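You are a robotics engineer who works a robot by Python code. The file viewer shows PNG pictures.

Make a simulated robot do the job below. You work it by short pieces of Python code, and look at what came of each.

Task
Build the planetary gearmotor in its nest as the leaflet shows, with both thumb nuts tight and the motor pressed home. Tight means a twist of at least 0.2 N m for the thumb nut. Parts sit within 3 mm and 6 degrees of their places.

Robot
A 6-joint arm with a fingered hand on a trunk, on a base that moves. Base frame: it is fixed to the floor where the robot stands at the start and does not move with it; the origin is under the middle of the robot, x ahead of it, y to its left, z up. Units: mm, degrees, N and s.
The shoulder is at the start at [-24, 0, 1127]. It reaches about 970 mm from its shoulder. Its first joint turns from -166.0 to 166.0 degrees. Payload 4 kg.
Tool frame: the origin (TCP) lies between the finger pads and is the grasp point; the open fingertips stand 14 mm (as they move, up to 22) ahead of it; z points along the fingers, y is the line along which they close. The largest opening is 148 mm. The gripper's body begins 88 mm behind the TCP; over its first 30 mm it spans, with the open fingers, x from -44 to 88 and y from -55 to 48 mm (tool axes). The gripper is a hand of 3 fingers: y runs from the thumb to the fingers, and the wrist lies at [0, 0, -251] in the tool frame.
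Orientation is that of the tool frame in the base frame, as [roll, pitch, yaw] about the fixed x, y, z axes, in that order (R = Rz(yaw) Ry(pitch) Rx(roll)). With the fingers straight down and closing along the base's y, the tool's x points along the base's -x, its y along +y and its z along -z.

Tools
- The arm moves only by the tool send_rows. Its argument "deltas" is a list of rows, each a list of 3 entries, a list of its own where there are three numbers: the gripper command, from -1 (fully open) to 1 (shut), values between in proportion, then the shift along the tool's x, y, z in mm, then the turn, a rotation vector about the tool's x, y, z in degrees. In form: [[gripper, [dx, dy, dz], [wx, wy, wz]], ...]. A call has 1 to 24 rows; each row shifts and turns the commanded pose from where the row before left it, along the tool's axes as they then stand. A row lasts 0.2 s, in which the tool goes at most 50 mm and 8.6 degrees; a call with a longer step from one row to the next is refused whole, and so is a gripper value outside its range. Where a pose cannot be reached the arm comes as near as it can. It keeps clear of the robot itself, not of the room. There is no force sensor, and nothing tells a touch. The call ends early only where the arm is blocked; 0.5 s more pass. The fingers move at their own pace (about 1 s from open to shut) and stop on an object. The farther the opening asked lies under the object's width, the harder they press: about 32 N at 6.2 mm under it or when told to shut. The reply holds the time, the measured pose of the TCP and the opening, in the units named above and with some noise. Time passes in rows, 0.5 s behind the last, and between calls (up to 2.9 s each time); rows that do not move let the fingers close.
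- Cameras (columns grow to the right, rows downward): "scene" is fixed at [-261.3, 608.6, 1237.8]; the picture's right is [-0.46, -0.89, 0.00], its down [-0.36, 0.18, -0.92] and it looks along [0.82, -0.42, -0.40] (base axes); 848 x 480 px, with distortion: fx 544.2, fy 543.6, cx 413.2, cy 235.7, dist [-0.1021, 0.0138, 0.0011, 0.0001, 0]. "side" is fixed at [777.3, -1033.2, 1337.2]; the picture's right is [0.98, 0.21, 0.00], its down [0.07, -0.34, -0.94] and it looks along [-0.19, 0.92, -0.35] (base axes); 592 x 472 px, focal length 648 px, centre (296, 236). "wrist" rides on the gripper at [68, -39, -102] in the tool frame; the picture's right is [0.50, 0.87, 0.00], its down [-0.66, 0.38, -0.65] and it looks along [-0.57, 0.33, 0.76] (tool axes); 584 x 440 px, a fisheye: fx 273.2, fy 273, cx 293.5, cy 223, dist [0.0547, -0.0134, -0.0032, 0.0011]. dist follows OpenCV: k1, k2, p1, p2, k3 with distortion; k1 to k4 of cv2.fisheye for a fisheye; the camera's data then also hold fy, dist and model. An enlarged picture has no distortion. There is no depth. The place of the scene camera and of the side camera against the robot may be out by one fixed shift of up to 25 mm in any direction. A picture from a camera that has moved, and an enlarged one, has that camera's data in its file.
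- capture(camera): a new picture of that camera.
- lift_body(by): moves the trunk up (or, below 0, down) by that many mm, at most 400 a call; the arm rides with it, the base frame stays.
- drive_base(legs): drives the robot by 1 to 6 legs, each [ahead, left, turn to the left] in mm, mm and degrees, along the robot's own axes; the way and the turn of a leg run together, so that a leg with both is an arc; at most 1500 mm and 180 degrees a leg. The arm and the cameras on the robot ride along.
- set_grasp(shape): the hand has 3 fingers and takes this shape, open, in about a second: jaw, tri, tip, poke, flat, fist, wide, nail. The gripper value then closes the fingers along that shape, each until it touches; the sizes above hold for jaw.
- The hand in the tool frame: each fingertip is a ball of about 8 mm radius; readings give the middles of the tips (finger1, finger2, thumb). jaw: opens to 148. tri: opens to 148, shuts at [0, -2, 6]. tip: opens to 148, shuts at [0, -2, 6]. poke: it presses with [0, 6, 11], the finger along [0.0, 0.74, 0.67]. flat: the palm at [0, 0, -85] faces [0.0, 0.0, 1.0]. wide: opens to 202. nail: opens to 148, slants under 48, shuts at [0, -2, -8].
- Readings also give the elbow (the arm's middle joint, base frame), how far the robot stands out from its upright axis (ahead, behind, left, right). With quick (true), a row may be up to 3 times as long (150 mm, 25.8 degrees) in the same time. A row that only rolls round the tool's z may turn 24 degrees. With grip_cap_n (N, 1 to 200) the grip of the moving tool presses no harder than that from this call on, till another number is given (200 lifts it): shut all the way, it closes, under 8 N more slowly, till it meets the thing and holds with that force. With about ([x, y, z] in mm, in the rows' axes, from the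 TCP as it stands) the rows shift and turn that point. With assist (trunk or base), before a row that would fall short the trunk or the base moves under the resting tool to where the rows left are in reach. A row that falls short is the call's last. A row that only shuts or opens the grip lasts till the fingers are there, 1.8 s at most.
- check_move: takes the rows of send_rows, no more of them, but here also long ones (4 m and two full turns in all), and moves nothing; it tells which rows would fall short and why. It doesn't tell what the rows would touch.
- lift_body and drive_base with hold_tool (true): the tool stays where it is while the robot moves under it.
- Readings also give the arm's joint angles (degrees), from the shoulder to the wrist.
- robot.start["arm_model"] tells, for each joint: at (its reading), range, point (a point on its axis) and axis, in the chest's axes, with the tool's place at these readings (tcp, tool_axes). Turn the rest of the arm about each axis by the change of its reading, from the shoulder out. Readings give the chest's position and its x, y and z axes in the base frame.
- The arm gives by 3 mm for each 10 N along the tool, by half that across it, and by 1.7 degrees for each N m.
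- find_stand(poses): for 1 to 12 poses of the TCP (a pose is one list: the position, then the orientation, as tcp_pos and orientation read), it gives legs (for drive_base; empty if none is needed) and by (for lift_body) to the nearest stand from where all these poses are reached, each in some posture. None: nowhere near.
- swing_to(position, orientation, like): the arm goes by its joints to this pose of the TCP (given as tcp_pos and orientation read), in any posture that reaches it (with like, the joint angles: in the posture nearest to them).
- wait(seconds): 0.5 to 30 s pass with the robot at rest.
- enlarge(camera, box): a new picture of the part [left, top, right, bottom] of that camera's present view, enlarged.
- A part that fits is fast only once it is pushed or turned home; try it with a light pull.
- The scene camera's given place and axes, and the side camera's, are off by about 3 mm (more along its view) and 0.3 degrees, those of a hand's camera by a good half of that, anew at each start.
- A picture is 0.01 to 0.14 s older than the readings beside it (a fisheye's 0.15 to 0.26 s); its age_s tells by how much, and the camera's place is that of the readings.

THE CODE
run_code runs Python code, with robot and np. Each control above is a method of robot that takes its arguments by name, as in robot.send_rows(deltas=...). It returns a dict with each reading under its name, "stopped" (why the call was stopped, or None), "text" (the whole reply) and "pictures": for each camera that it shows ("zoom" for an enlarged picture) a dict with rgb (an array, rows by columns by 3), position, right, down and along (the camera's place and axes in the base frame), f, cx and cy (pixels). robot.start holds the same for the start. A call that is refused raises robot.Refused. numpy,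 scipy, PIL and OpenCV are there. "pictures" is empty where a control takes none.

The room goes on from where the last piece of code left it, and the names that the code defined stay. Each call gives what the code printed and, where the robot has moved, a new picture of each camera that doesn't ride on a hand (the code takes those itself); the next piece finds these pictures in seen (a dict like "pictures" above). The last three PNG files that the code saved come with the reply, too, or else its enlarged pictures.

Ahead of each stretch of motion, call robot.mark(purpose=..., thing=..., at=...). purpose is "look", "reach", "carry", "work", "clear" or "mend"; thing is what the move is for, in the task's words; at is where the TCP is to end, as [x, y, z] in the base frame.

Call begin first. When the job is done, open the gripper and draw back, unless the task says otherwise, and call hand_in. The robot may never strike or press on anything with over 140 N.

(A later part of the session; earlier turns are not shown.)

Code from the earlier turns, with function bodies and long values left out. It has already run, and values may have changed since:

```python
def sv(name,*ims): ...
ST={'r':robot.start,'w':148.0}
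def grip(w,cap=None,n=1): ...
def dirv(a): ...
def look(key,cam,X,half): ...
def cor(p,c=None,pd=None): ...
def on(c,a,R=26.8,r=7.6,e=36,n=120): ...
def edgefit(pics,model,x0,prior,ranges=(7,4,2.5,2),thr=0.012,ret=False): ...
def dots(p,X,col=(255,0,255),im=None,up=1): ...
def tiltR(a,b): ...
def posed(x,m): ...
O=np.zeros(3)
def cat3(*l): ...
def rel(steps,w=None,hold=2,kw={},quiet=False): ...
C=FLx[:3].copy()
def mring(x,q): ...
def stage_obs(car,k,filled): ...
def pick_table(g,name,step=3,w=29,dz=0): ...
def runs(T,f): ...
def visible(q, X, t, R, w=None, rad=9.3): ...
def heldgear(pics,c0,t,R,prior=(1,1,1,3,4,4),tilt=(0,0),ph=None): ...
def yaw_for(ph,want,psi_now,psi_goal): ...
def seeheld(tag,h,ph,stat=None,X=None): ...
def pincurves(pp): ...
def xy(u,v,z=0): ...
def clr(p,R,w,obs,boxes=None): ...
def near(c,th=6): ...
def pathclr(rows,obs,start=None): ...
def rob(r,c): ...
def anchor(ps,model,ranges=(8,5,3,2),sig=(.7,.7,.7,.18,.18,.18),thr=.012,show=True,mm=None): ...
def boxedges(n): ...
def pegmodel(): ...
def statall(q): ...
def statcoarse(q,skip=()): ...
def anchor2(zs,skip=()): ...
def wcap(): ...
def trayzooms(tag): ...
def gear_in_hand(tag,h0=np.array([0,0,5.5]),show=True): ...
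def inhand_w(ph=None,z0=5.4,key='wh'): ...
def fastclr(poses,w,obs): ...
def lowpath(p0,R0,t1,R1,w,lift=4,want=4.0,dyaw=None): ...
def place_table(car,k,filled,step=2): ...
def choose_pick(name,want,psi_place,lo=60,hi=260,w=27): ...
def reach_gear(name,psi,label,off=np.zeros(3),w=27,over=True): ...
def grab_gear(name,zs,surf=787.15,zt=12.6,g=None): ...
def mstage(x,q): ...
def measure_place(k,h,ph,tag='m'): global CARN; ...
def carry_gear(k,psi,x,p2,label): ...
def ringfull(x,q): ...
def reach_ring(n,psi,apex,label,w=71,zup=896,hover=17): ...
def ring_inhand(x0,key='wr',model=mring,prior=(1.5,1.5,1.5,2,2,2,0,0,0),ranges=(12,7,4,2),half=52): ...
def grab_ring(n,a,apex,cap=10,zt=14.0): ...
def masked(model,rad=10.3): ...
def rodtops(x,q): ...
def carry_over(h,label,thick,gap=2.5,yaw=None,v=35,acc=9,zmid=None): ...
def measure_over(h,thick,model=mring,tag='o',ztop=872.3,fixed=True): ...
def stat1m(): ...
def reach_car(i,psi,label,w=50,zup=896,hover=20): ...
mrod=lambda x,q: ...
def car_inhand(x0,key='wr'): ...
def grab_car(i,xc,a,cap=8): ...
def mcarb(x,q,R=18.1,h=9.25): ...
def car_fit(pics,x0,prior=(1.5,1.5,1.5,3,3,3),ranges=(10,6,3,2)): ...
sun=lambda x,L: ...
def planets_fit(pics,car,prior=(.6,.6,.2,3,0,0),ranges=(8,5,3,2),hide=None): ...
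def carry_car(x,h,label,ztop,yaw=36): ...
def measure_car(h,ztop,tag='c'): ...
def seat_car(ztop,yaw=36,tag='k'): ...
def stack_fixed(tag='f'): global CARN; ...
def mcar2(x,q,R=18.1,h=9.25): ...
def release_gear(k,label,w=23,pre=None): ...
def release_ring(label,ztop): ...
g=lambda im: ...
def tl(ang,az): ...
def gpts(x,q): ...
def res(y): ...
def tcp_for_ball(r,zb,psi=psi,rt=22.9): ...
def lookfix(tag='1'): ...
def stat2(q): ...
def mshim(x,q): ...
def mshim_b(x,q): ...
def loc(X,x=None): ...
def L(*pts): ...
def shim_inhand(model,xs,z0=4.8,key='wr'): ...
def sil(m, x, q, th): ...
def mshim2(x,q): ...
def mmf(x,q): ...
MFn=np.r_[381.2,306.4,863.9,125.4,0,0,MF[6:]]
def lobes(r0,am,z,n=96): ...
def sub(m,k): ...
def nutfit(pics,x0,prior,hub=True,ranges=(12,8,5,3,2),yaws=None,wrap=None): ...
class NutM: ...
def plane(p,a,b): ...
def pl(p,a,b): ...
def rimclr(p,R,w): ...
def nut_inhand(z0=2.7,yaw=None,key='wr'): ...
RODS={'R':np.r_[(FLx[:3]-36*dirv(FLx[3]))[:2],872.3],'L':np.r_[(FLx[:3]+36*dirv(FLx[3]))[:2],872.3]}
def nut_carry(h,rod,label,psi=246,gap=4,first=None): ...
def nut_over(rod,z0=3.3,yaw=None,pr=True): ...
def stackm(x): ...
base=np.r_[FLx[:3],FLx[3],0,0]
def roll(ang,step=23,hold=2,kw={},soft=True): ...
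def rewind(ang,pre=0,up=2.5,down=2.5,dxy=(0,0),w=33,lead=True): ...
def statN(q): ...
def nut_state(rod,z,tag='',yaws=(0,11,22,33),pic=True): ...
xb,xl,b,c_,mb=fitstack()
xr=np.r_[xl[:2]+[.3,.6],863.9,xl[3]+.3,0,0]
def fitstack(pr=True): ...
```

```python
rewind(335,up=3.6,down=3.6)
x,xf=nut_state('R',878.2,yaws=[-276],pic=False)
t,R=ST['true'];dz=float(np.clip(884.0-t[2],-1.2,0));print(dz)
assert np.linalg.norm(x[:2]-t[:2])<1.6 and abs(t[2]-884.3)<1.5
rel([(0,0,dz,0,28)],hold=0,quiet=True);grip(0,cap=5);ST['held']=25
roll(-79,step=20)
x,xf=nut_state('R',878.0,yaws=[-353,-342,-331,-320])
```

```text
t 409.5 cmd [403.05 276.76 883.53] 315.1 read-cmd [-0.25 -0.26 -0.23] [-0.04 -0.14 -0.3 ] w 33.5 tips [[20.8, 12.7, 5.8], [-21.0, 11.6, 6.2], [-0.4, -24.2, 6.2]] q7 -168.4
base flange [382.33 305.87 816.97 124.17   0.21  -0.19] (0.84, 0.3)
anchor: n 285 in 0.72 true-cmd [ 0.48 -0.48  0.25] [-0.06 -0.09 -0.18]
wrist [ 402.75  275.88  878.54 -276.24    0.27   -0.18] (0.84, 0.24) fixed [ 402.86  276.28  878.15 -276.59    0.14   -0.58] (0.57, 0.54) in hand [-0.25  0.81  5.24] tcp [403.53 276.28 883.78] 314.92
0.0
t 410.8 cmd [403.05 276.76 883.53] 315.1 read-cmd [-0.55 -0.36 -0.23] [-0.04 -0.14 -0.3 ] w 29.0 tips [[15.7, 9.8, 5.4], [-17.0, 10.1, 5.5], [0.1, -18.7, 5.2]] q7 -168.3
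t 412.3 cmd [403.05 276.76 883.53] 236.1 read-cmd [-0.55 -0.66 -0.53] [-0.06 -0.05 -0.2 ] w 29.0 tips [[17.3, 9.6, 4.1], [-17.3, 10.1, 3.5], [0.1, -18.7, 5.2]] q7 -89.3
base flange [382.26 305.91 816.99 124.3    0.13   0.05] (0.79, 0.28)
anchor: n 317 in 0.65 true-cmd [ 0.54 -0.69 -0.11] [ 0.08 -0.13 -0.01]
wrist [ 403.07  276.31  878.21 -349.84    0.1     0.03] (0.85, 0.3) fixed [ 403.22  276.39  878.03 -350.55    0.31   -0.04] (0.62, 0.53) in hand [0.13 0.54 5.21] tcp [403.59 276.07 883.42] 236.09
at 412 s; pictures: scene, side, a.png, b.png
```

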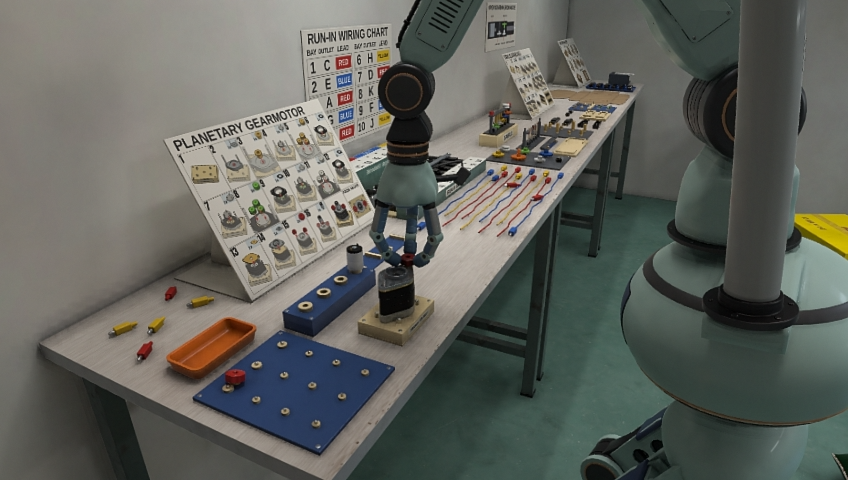

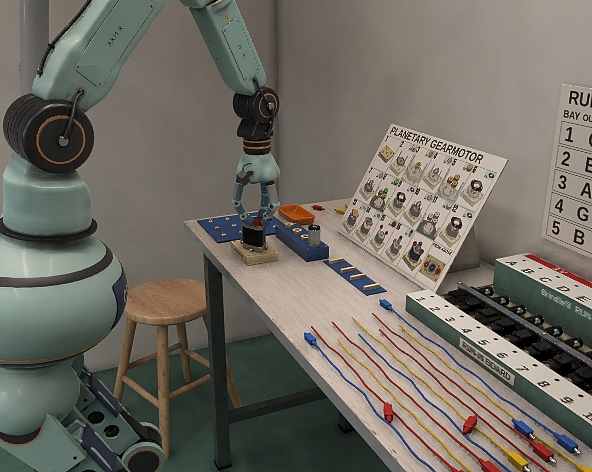

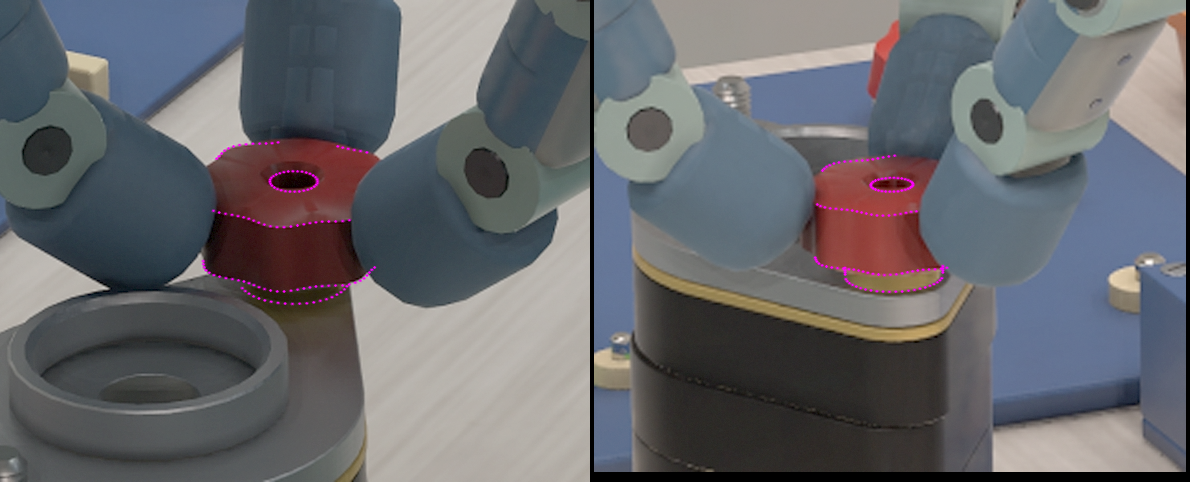

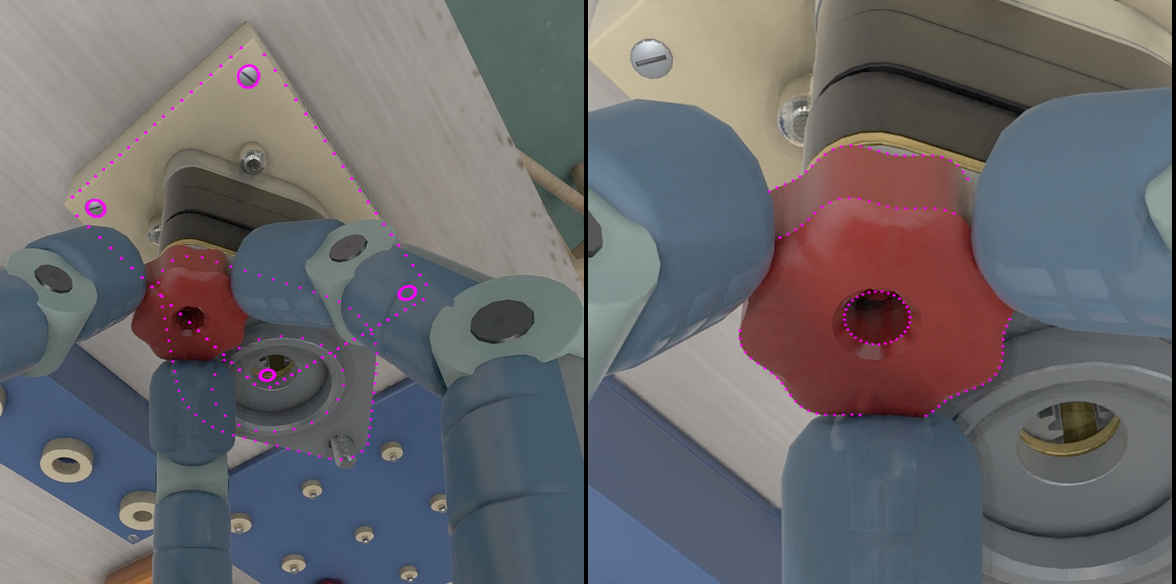

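```python
roll(-120,step=18)
x,xf=nut_state('R',877.8,yaws=[-470,-459,-448,-437])
```

```text
t 414.4 cmd [403.05 276.76 883.53] 116.1 read-cmd [0.65 0.64 0.37] [-0.32 -0.19 -0.11] w 27.7 tips [[15.7, 10.8, 5.9], [-17.0, 8.7, 5.4], [-0.2, -19.8, 4.5]] q7 33.3
base flange [382.41 305.81 816.96 124.11   0.16  -0.16] (0.85, 0.28)
anchor: n 372 in 0.71 true-cmd [ 0.69 -0.78  0.25] [-0.55 -0.38  0.13]
wrist [ 403.37  275.89  877.31 -469.05   -0.33    0.11] (0.87, 0.26) fixed [ 402.94  276.33  877.67 -469.96    0.74   -0.09] (0.65, 0.54) in hand [ 0.2  -0.41  6.47] tcp [403.74 275.98 883.78] 116.24
at 414 s; pictures: scene, side, a.png, b.png
```

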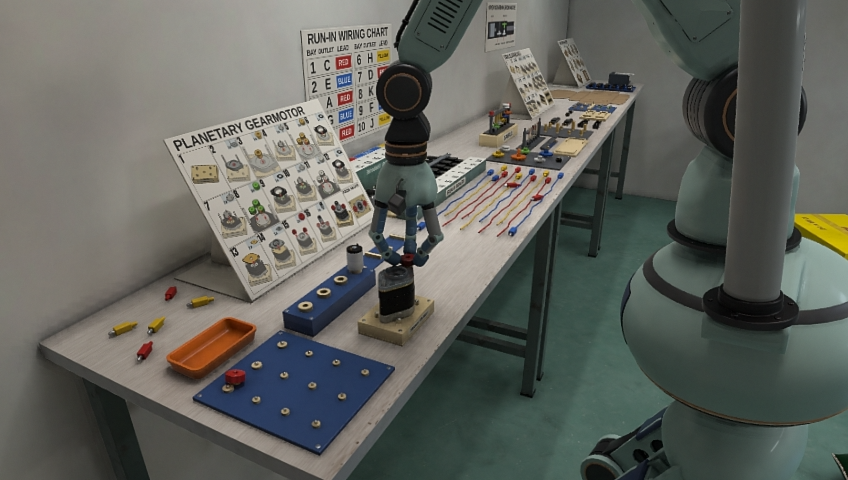

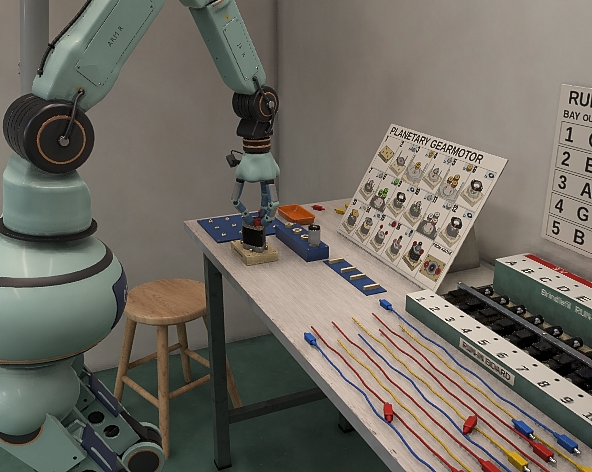

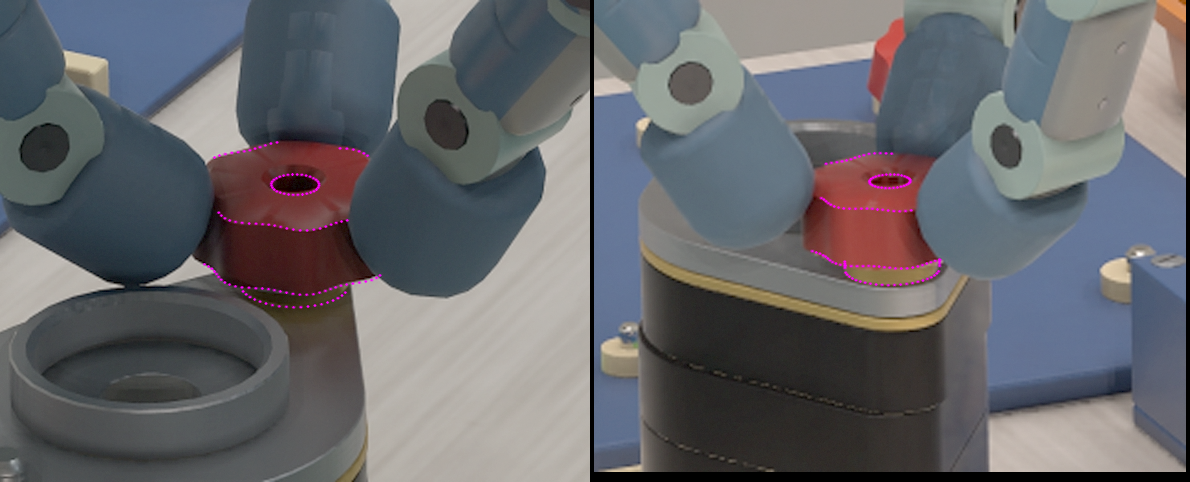

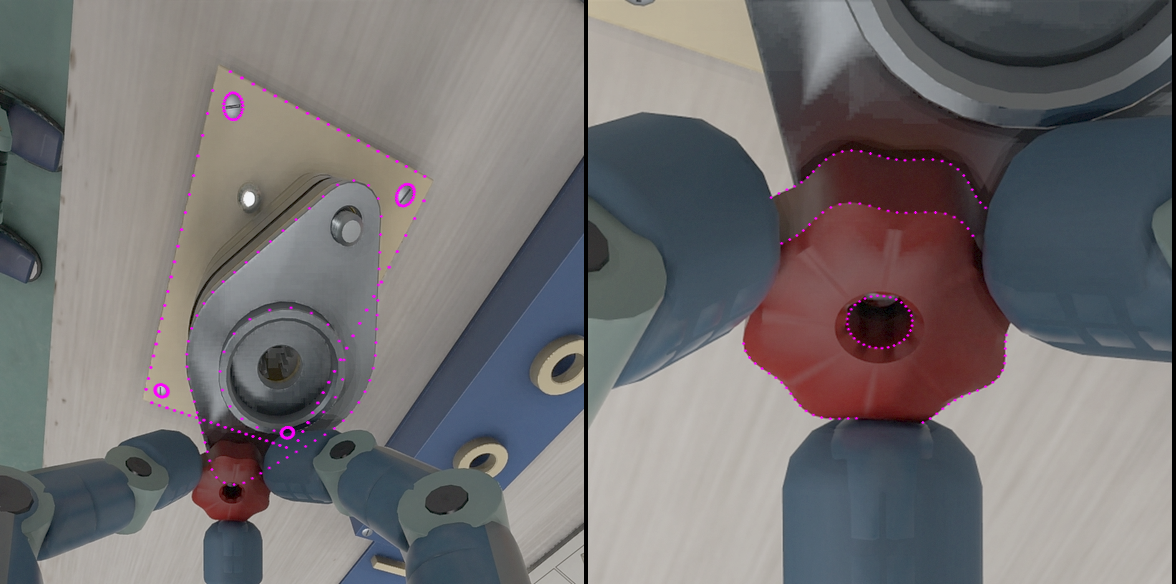

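```python
rel([(0,0,0,-6,0),(0,0,0,0,0),(0,0,0,0,31),(0,0,0,0,31),(-.3,.2,-1.3,0,31),(-.2,.1,-1.2,0,31)],hold=2);ST['held']=0
x0n,xf=nut_state('R',877.7,yaws=[-475],pic=False)
t,R=ST['true'];assert t[2]<882.3
grip(0,cap=20);ST['held']=25;rel([(0,0,0)],hold=0,quiet=True)
x,xf=nut_state('R',877.7,yaws=[-475])
```

```text
t 416.1 cmd [402.55 277.06 881.03] 110.1 read-cmd [ 0.05 -1.06 -0.33] [-0.43 -0.19 -0.01] w 30.0 tips [[17.8, 10.0, 4.8], [-17.9, 9.8, 5.1], [-0.3, -20.5, 5.0]] q7 39.2
base flange [382.32 305.89 816.98 124.19   0.18  -0.13] (0.87, 0.27)
anchor: n 375 in 0.74 true-cmd [ 1.26 -1.21  0.75] [-0.5  -0.28  0.08]
wrist [ 403.61  275.84  877.66 -472.35   -0.19    0.02] (0.88, 0.24) fixed [ 402.89  276.36  877.7  -472.94    0.82   -0.63] (0.63, 0.56) in hand [ 0.12 -0.22  4.12] tcp [403.81 275.85 881.78] 110.18
t 416.8 cmd [402.55 277.06 881.03] 110.1 read-cmd [ 0.15 -1.16 -0.43] [-0.43 -0.19 -0.01] w 24.4 tips [[16.0, 8.6, 5.3], [-15.4, 8.8, 5.8], [0.5, -19.0, 4.5]] q7 39.2
base flange [382.33 305.87 816.98 124.19   0.15  -0.14] (0.89, 0.29)
anchor: n 390 in 0.67 true-cmd [ 1.34 -1.36 -0.2 ] [-0.52 -0.21  0.08]
wrist [ 403.68  275.91  877.43 -472.26   -0.15    0.1 ] (0.85, 0.25) fixed [ 402.9   276.4   877.66 -472.99    0.87   -0.29] (0.61, 0.51) in hand [ 0.33 -0.14  3.4 ] tcp [403.9  275.7  880.84] 110.19
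at 417 s; pictures: scene, side, a.png, b.png
```

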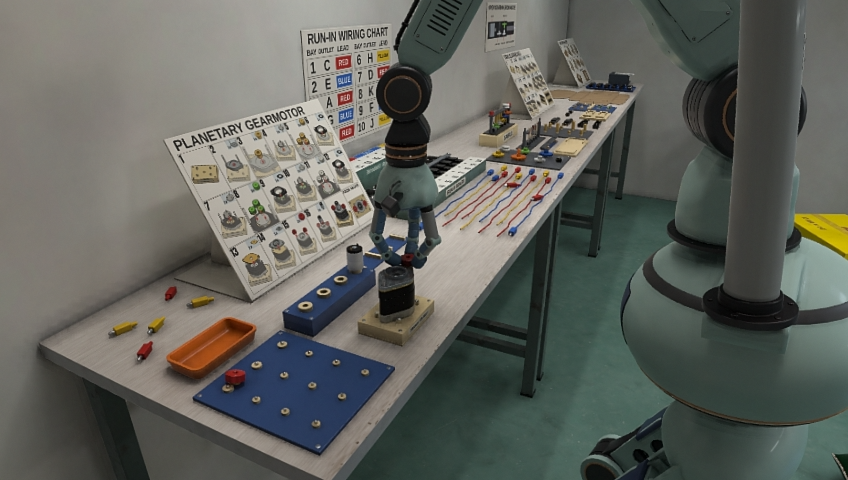

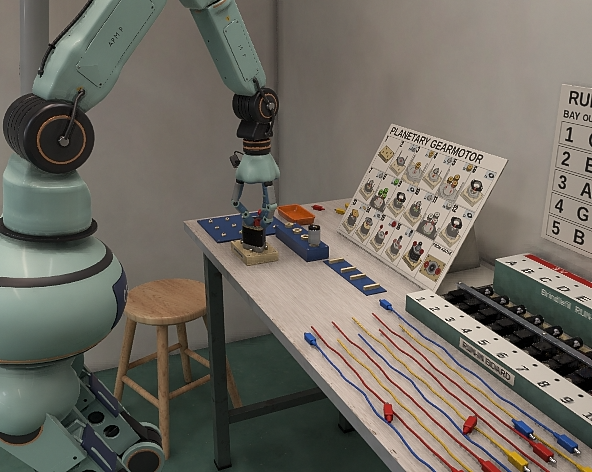

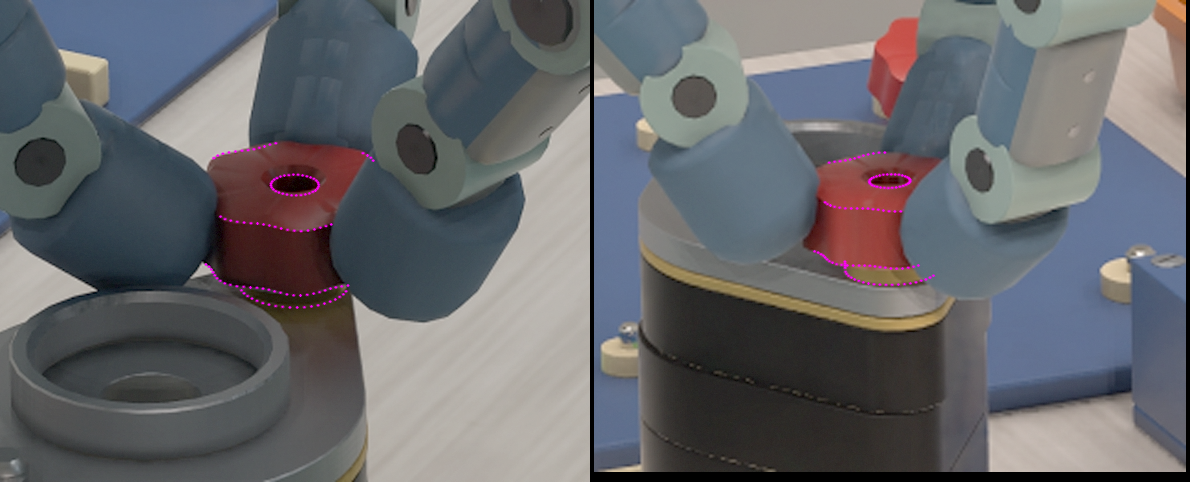

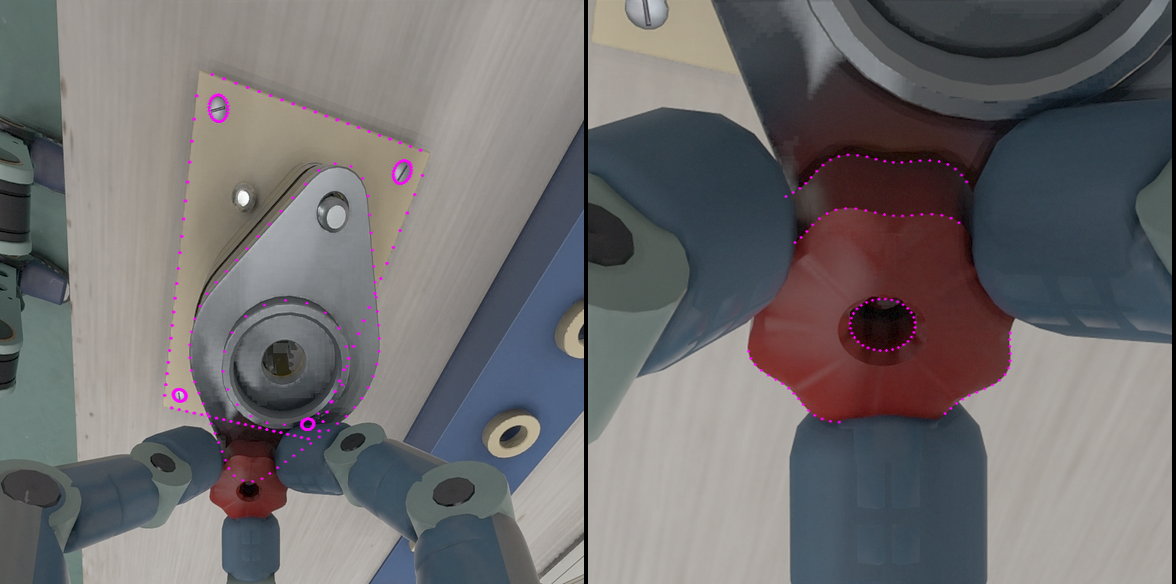

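```python
roll(-18,step=5)
print(ST['r']['orientation'],ST['r']['joint_angles'] if 'joint_angles' in ST['r'] else ST['r'].keys())
x,xf=nut_state('R',877.6,yaws=[-490,-480,-472])
```

```text
t 418.7 cmd [402.55 277.06 881.03] 92.1 read-cmd [ 0.25  0.34 -1.23] [-0.26 -0.14  0.19] w 24.5 tips [[16.2, 9.1, 5.6], [-15.3, 8.9, 4.9], [-0.5, -18.1, 4.9]] q7 56.7
[179.6, 0.6, 92.3] dict_keys(['stopped', 'text', 'time', 'tcp_pos', 'orientation', 'width', 'shape', 'fingertips', 'joint angles', 'elbow', "joints allow a turn about the tool's z of", 'trunk travel left (down, up)', 'robot x, y, heading', 'stands out', 'chest position', 'chest axes', 'pictures'])
base flange [382.01 306.09 816.98 124.26   0.24  -0.1 ] (0.84, 0.29)
anchor: n 375 in 0.7 true-cmd [ 0.93 -1.39 -0.82] [-0.4  -0.05  0.22]
wrist [ 403.52  276.15  877.06 -489.47   -0.24    0.19] (0.86, 0.28) fixed [ 402.73  276.53  877.59 -490.04    0.41   -0.5 ] (0.57, 0.56) in hand [0.52 0.04 3.15] tcp [403.48 275.67 880.21] 92.32
at 419 s; pictures: scene, side, a.png, b.png
```

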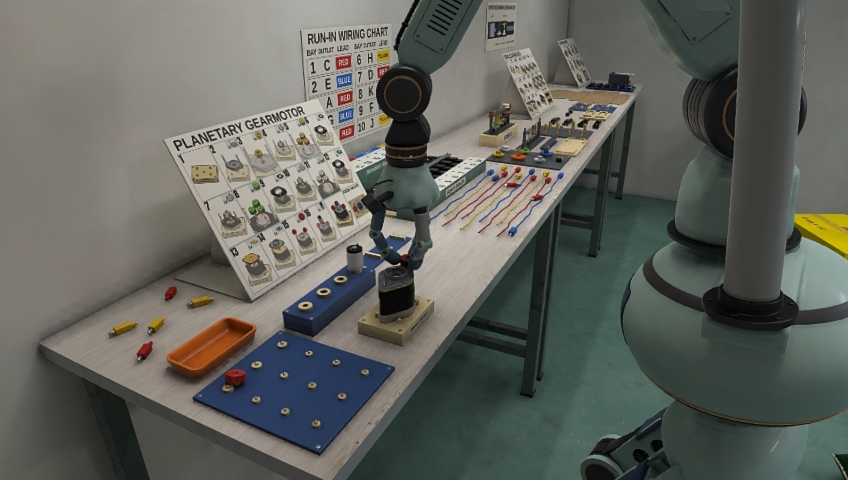

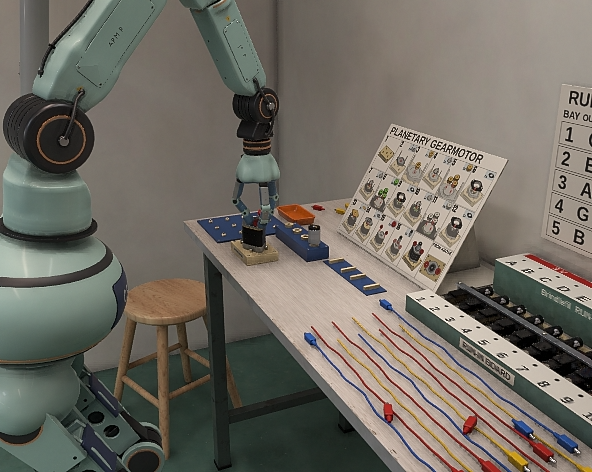

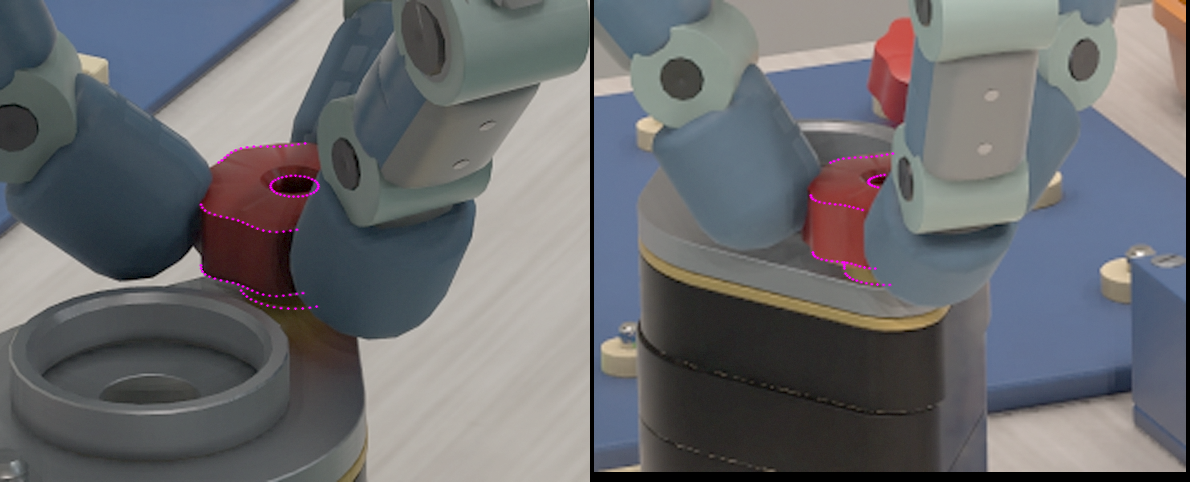

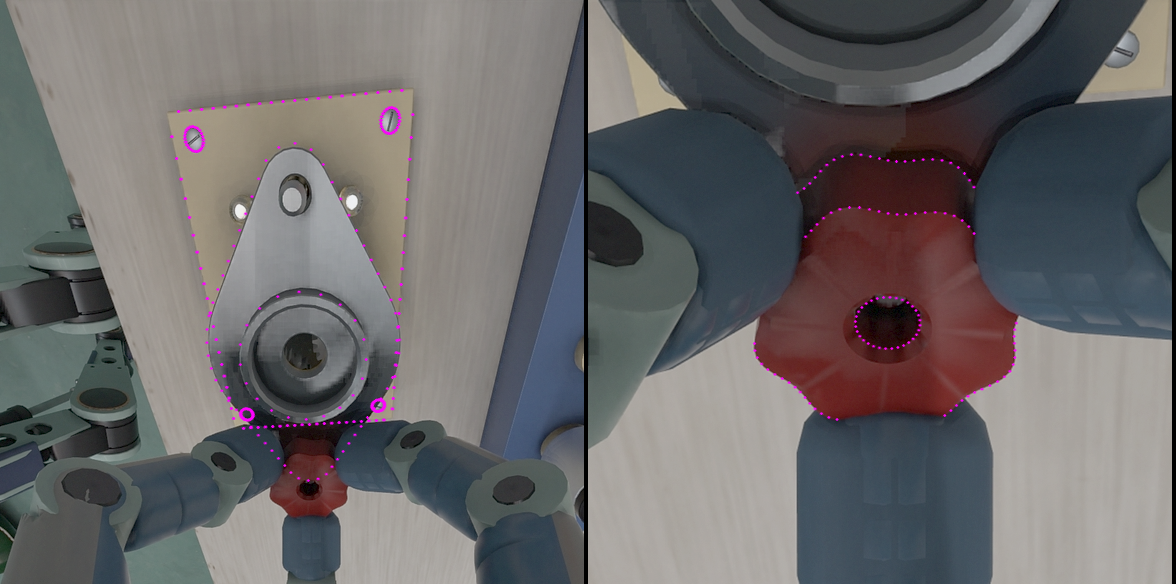

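```python
roll(-16,step=5)
print(ST['r']['orientation'],ST['r']['joint angles'])
x,xf=nut_state('R',877.55,yaws=[-505,-495])
```

```text
t 420.2 cmd [402.55 277.06 881.03] 76.1 read-cmd [ 0.35  0.74 -1.23] [-0.05  0.09 -0.11] w 24.5 tips [[16.0, 8.6, 5.2], [-15.3, 8.9, 4.9], [-0.5, -18.1, 4.9]] q7 72.3
[179.8, 0.4, 76.0] [-26.4, 26.6, 0.0, 118.8, -8.0, 28.3, 72.3]
base flange [382.05 306.16 816.96 124.54   0.09  -0.2 ] (0.8, 0.29)
anchor: n 363 in 0.69 true-cmd [ 0.76 -1.11 -0.33] [-0.24 -0.03 -0.13]
wrist [ 403.41  276.29  877.52 -506.3    -0.36    0.21] (0.85, 0.3) fixed [ 402.96  276.87  877.51 -507.14   -0.03   -0.78] (0.61, 0.46) in hand [ 0.38 -0.    3.18] tcp [403.31 275.95 880.7 ] 75.97
at 420 s; pictures: scene, side, a.png, b.png
```

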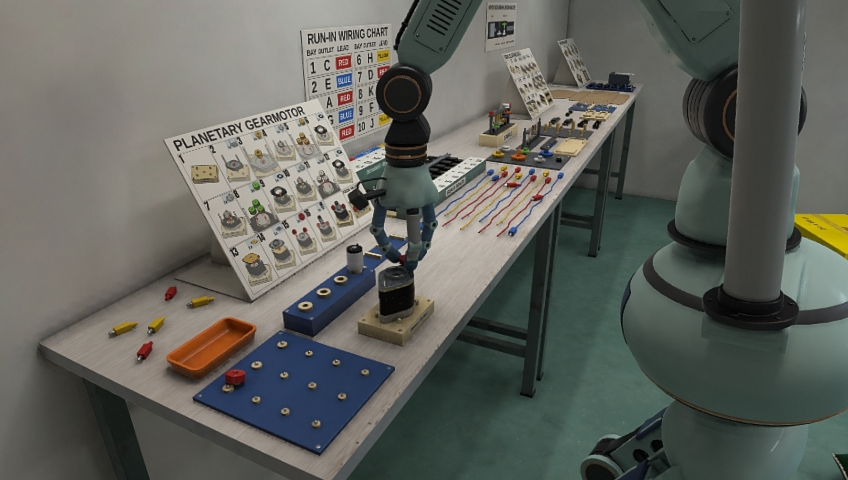

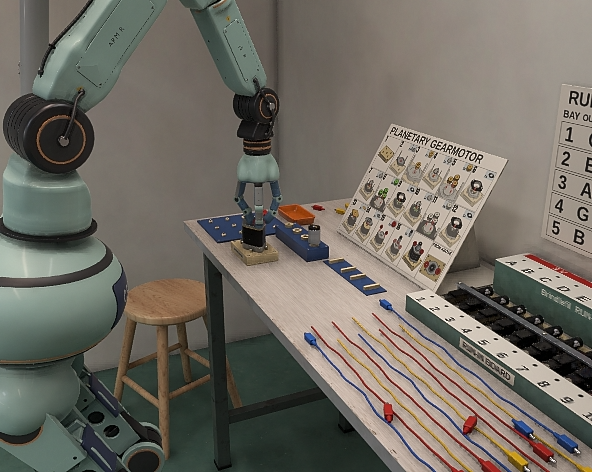

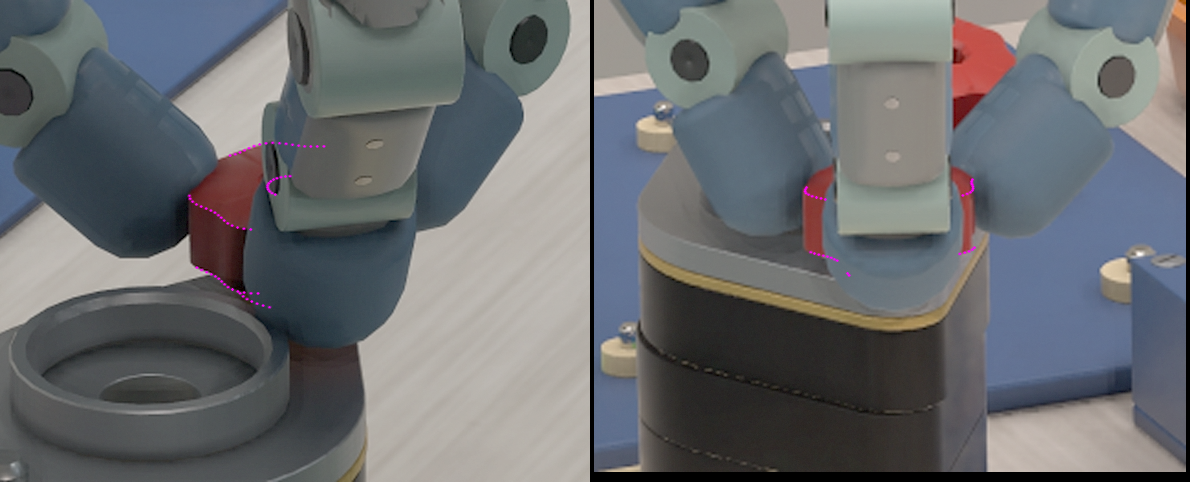

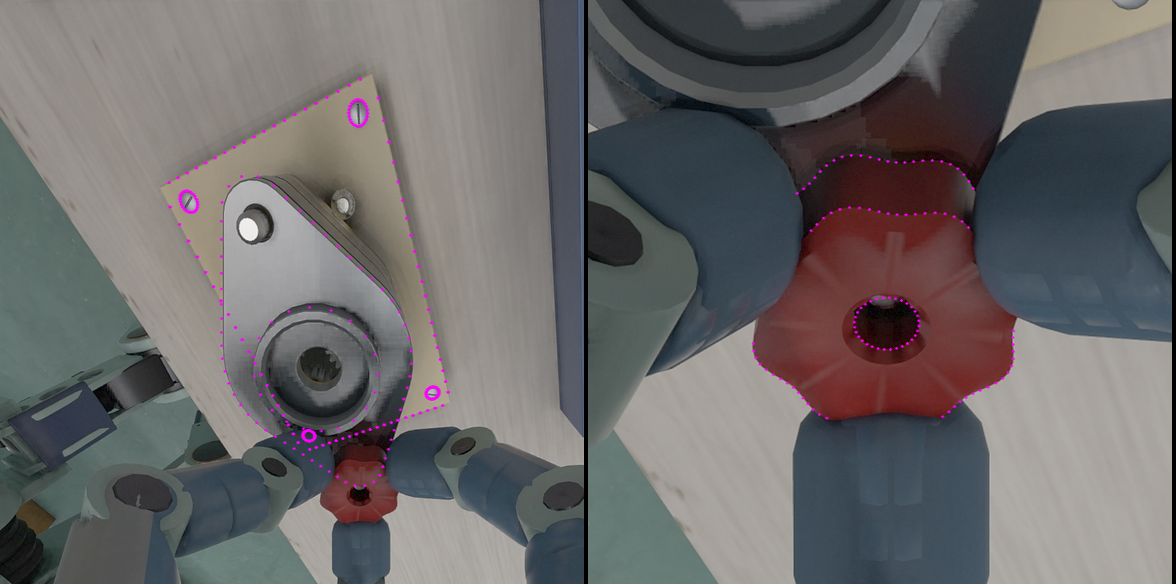

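```python
def ratchet(ang=34,cap=20,dz=0):
    rel([(0,0,0,0,33.5),(0,0,dz,0,33.5),(0,0,0,ang*.2,33.5),(0,0,0,ang*.5,33.5),(0,0,-dz*0,ang*.3,33.5),(0,0,0,0,28)],hold=0,quiet=True);ST['held']=0
    grip(0,cap=cap);ST['held']=25
    roll(-ang,step=7)
    print(ST['r']['orientation'],ST['r']['joint angles'])
ratchet(dz=.3)
x,xf=nut_state('R',877.45,yaws=[-540,-529,-518,-507])
```

```text
t 423.8 cmd [402.55 277.06 881.33] 110.1 read-cmd [-0.05  0.44 -1.63] [ 0.07 -0.11 -0.21] w 28.6 tips [[15.1, 9.6, 4.3], [-15.7, 9.7, 4.3], [-0.2, -17.7, 4.0]] q7 38.6
t 425.5 cmd [402.55 277.06 881.33] 76.1 read-cmd [-0.05  0.14 -1.53] [-0.29 -0.06 -0.2 ] w 28.8 tips [[16.2, 8.0, 3.6], [-14.9, 9.4, 4.5], [-0.2, -17.7, 4.0]] q7 72.8
[179.6, 0.6, 75.9] [-26.5, 26.5, 0.0, 118.9, -8.4, 28.4, 72.8]
base flange [381.93 306.08 816.98 124.13   0.17  -0.14] (0.87, 0.32)
anchor: n 375 in 0.65 true-cmd [ 0.13 -1.27 -0.91] [-0.6  -0.28 -0.05]
wrist [ 402.88  276.31  877.26 -538.25   -0.34    0.05] (0.86, 0.26) fixed [ 402.41  276.45  877.42 -539.92    0.25   -0.45] (0.6, 0.4) in hand [0.6  0.03 3.16] tcp [402.68 275.79 880.43] 76.05
at 426 s; pictures: scene, side, a.png, b.png
```

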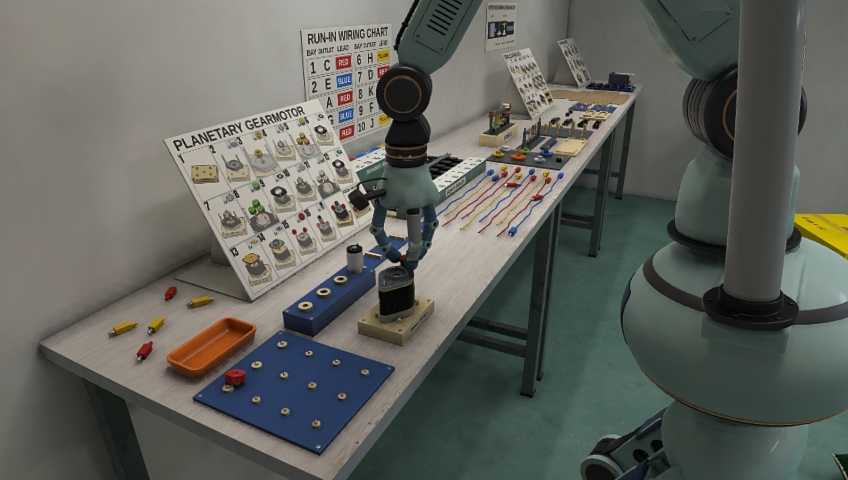

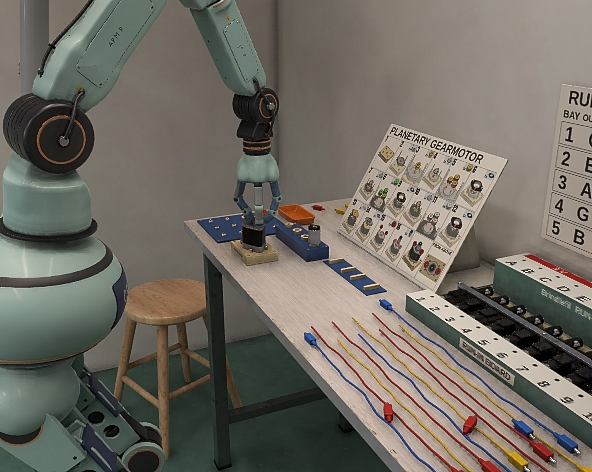

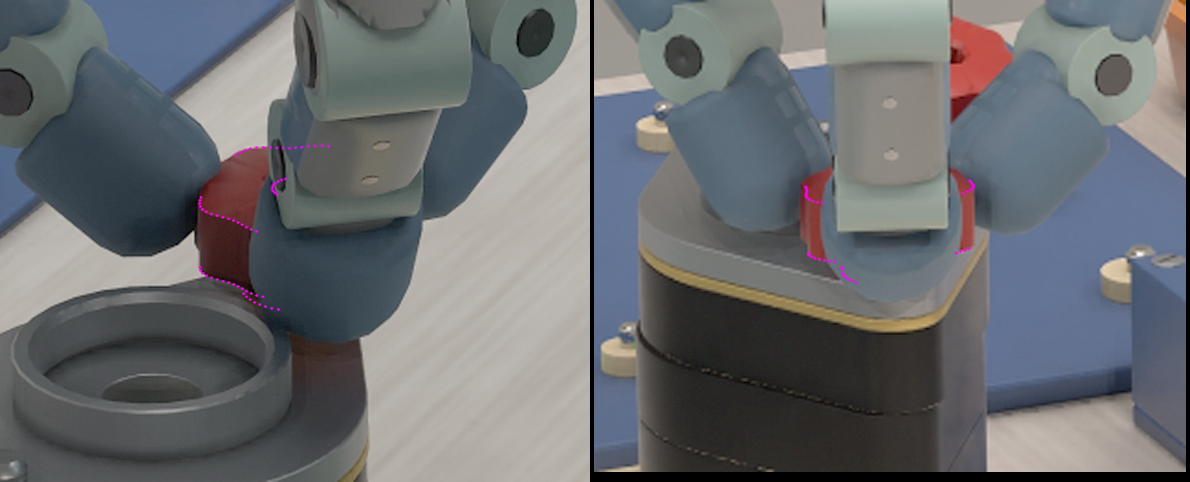

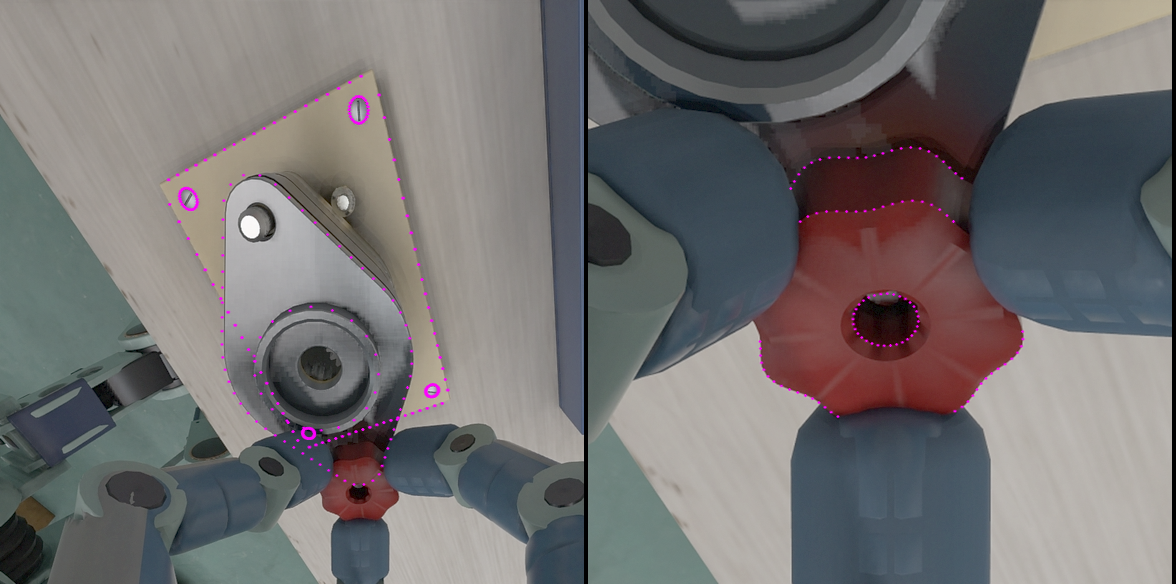

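```python
ratchet()
x,xf=nut_state('R',877.35,yaws=[-572,-561,-550,-539])
```

```text
t 429.1 cmd [402.55 277.06 881.33] 110.1 read-cmd [ 0.05  0.54 -1.63] [-0.27 -0.34 -0.1 ] w 20.0 tips [[15.6, 9.2, 6.2], [-14.5, 9.0, 6.1], [0.0, -17.7, 5.8]] q7 39.3
t 431.3 cmd [402.55 277.06 881.33] 76.1 read-cmd [ 0.05 -0.16 -1.03] [-0.27  0.04 -0.11] w 20.2 tips [[15.6, 9.2, 6.2], [-14.5, 9.0, 6.1], [0.0, -17.7, 5.8]] q7 72.4
[179.7, 0.6, 76.0] [-26.5, 26.6, 0.0, 118.7, -8.1, 28.7, 72.4]
base flange [381.74 306.26 817.29 124.22  -0.38  -0.03] (0.73, 0.32)
anchor: n 350 in 0.73 true-cmd [ 0.12 -0.91 -0.05] [-0.57  0.   -0.12]
wrist [ 403.08  276.69  877.89 -569.2    -0.93    0.24] (0.84, 0.25) fixed [ 402.65  277.21  877.91 -571.51   -1.04   -0.3 ] (0.59, 0.49) in hand [0.67 0.25 3.38] tcp [402.67 276.15 881.28] 75.99
at 431 s; pictures: scene, side, a.png, b.png
```

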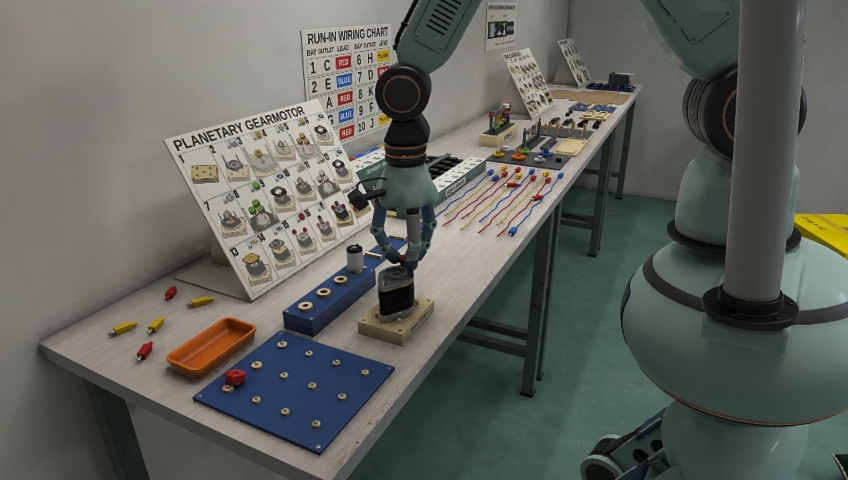

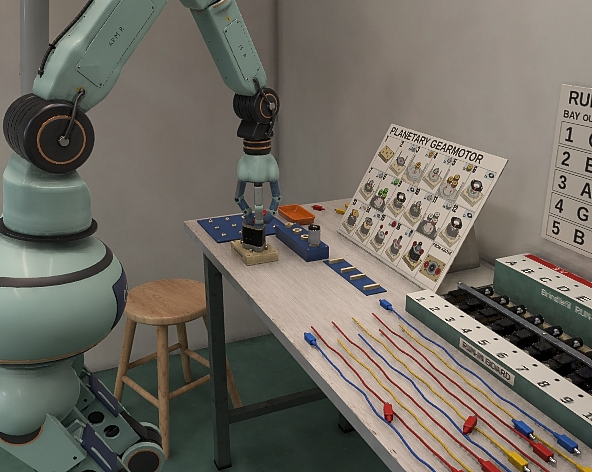

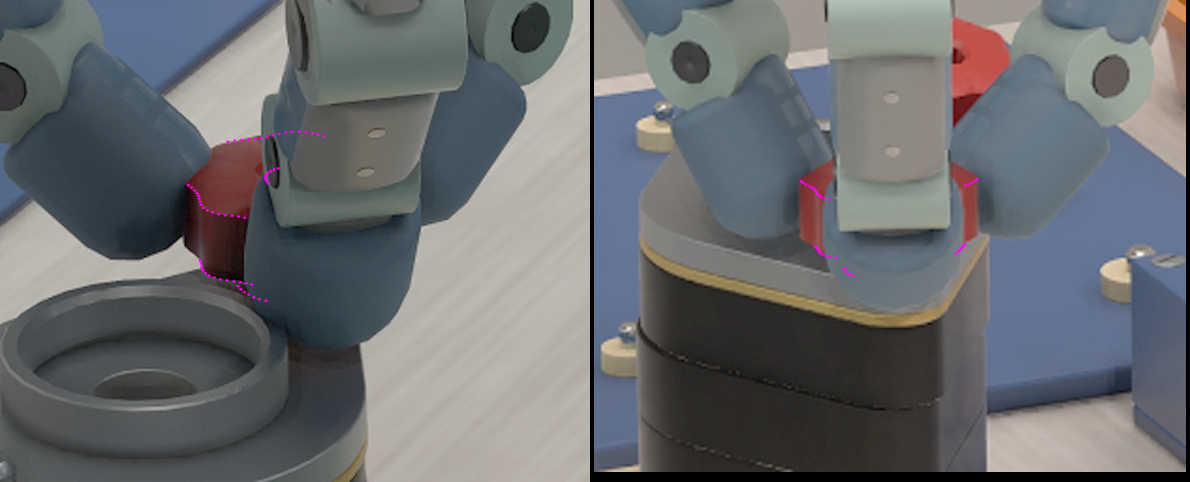

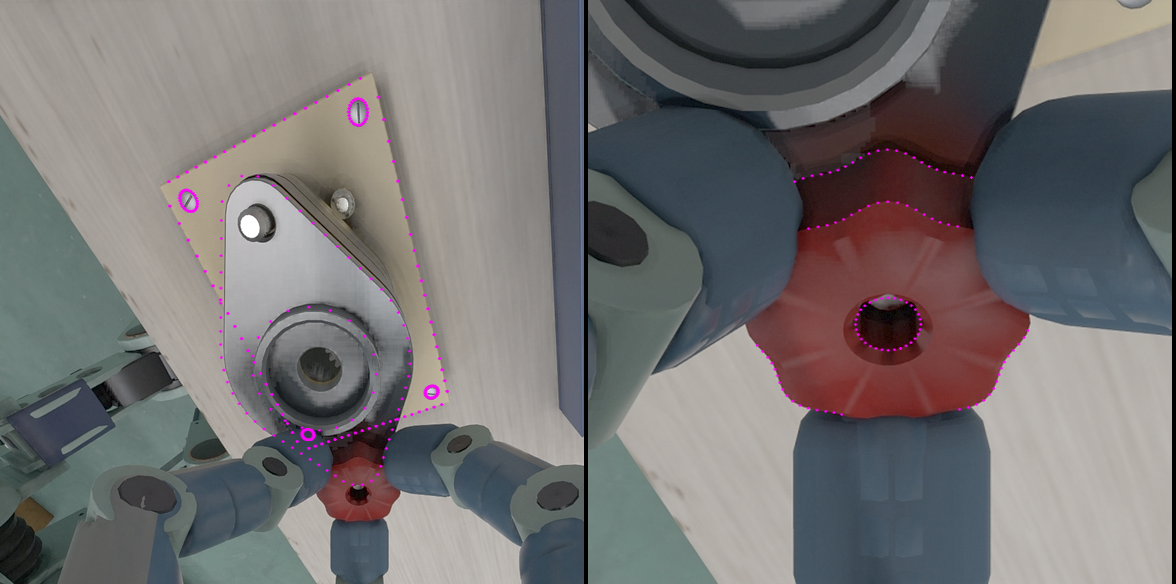

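```python
rewind(239,up=6,down=3.4,dxy=(.2,-.1),w=33.5)
x,xf=nut_state('R',877.3,yaws=[-570],pic=False)
t,R=ST['true'];dz=float(np.clip(883.7-t[2],-1.5,0));print(dz)
assert np.linalg.norm(x[:2]-t[:2])<1.6 and abs(t[2]-884.2)<1.3
rel([(0,0,dz,0,28)],hold=0,quiet=True);grip(0,cap=5);ST['held']=25
roll(-205,step=18)
x,xf=nut_state('R',877.0,yaws=[-770,-759,-748,-737])
```

```text
t 436.5 cmd [402.75 276.96 883.93] 315.1 read-cmd [-0.05  1.34  0.87] [-0.04 -0.14 -0.2 ] w 33.1 tips [[21.4, 13.4, 6.3], [-21.1, 12.4, 6.1], [-0.3, -23.8, 6.1]] q7 -168.4
base flange [381.99 306.08 816.96 124.32   0.02  -0.11] (0.84, 0.31)
anchor: n 274 in 0.66 true-cmd [ 0.05 -0.2   1.67] [ 0.15 -0.1   0.06]
wrist [ 402.21  276.03  876.92 -568.97    0.44   -0.11] (0.87, 0.29) fixed [ 402.67  276.7   877.29 -570.46    0.29   -0.43] (0.61, 0.48) in hand [0.15 0.92 8.68] tcp [402.8  276.76 885.61] 315.17
-1.5
Traceback (most recent call last):
  File "code256", line 4, in <module>
    assert np.linalg.norm(x[:2]-t[:2])<1.6 and abs(t[2]-884.2)<1.3
           ^^^^^^^^^^^^^^^^^^^^^^^^^^^^^^^^^^^^^^^^^^^^^^^^^^^^^^^
AssertionError
at 437 s; pictures: scene, side, 1521_zoom.png, 1522_zoom.png, 1523_zoom.png
```

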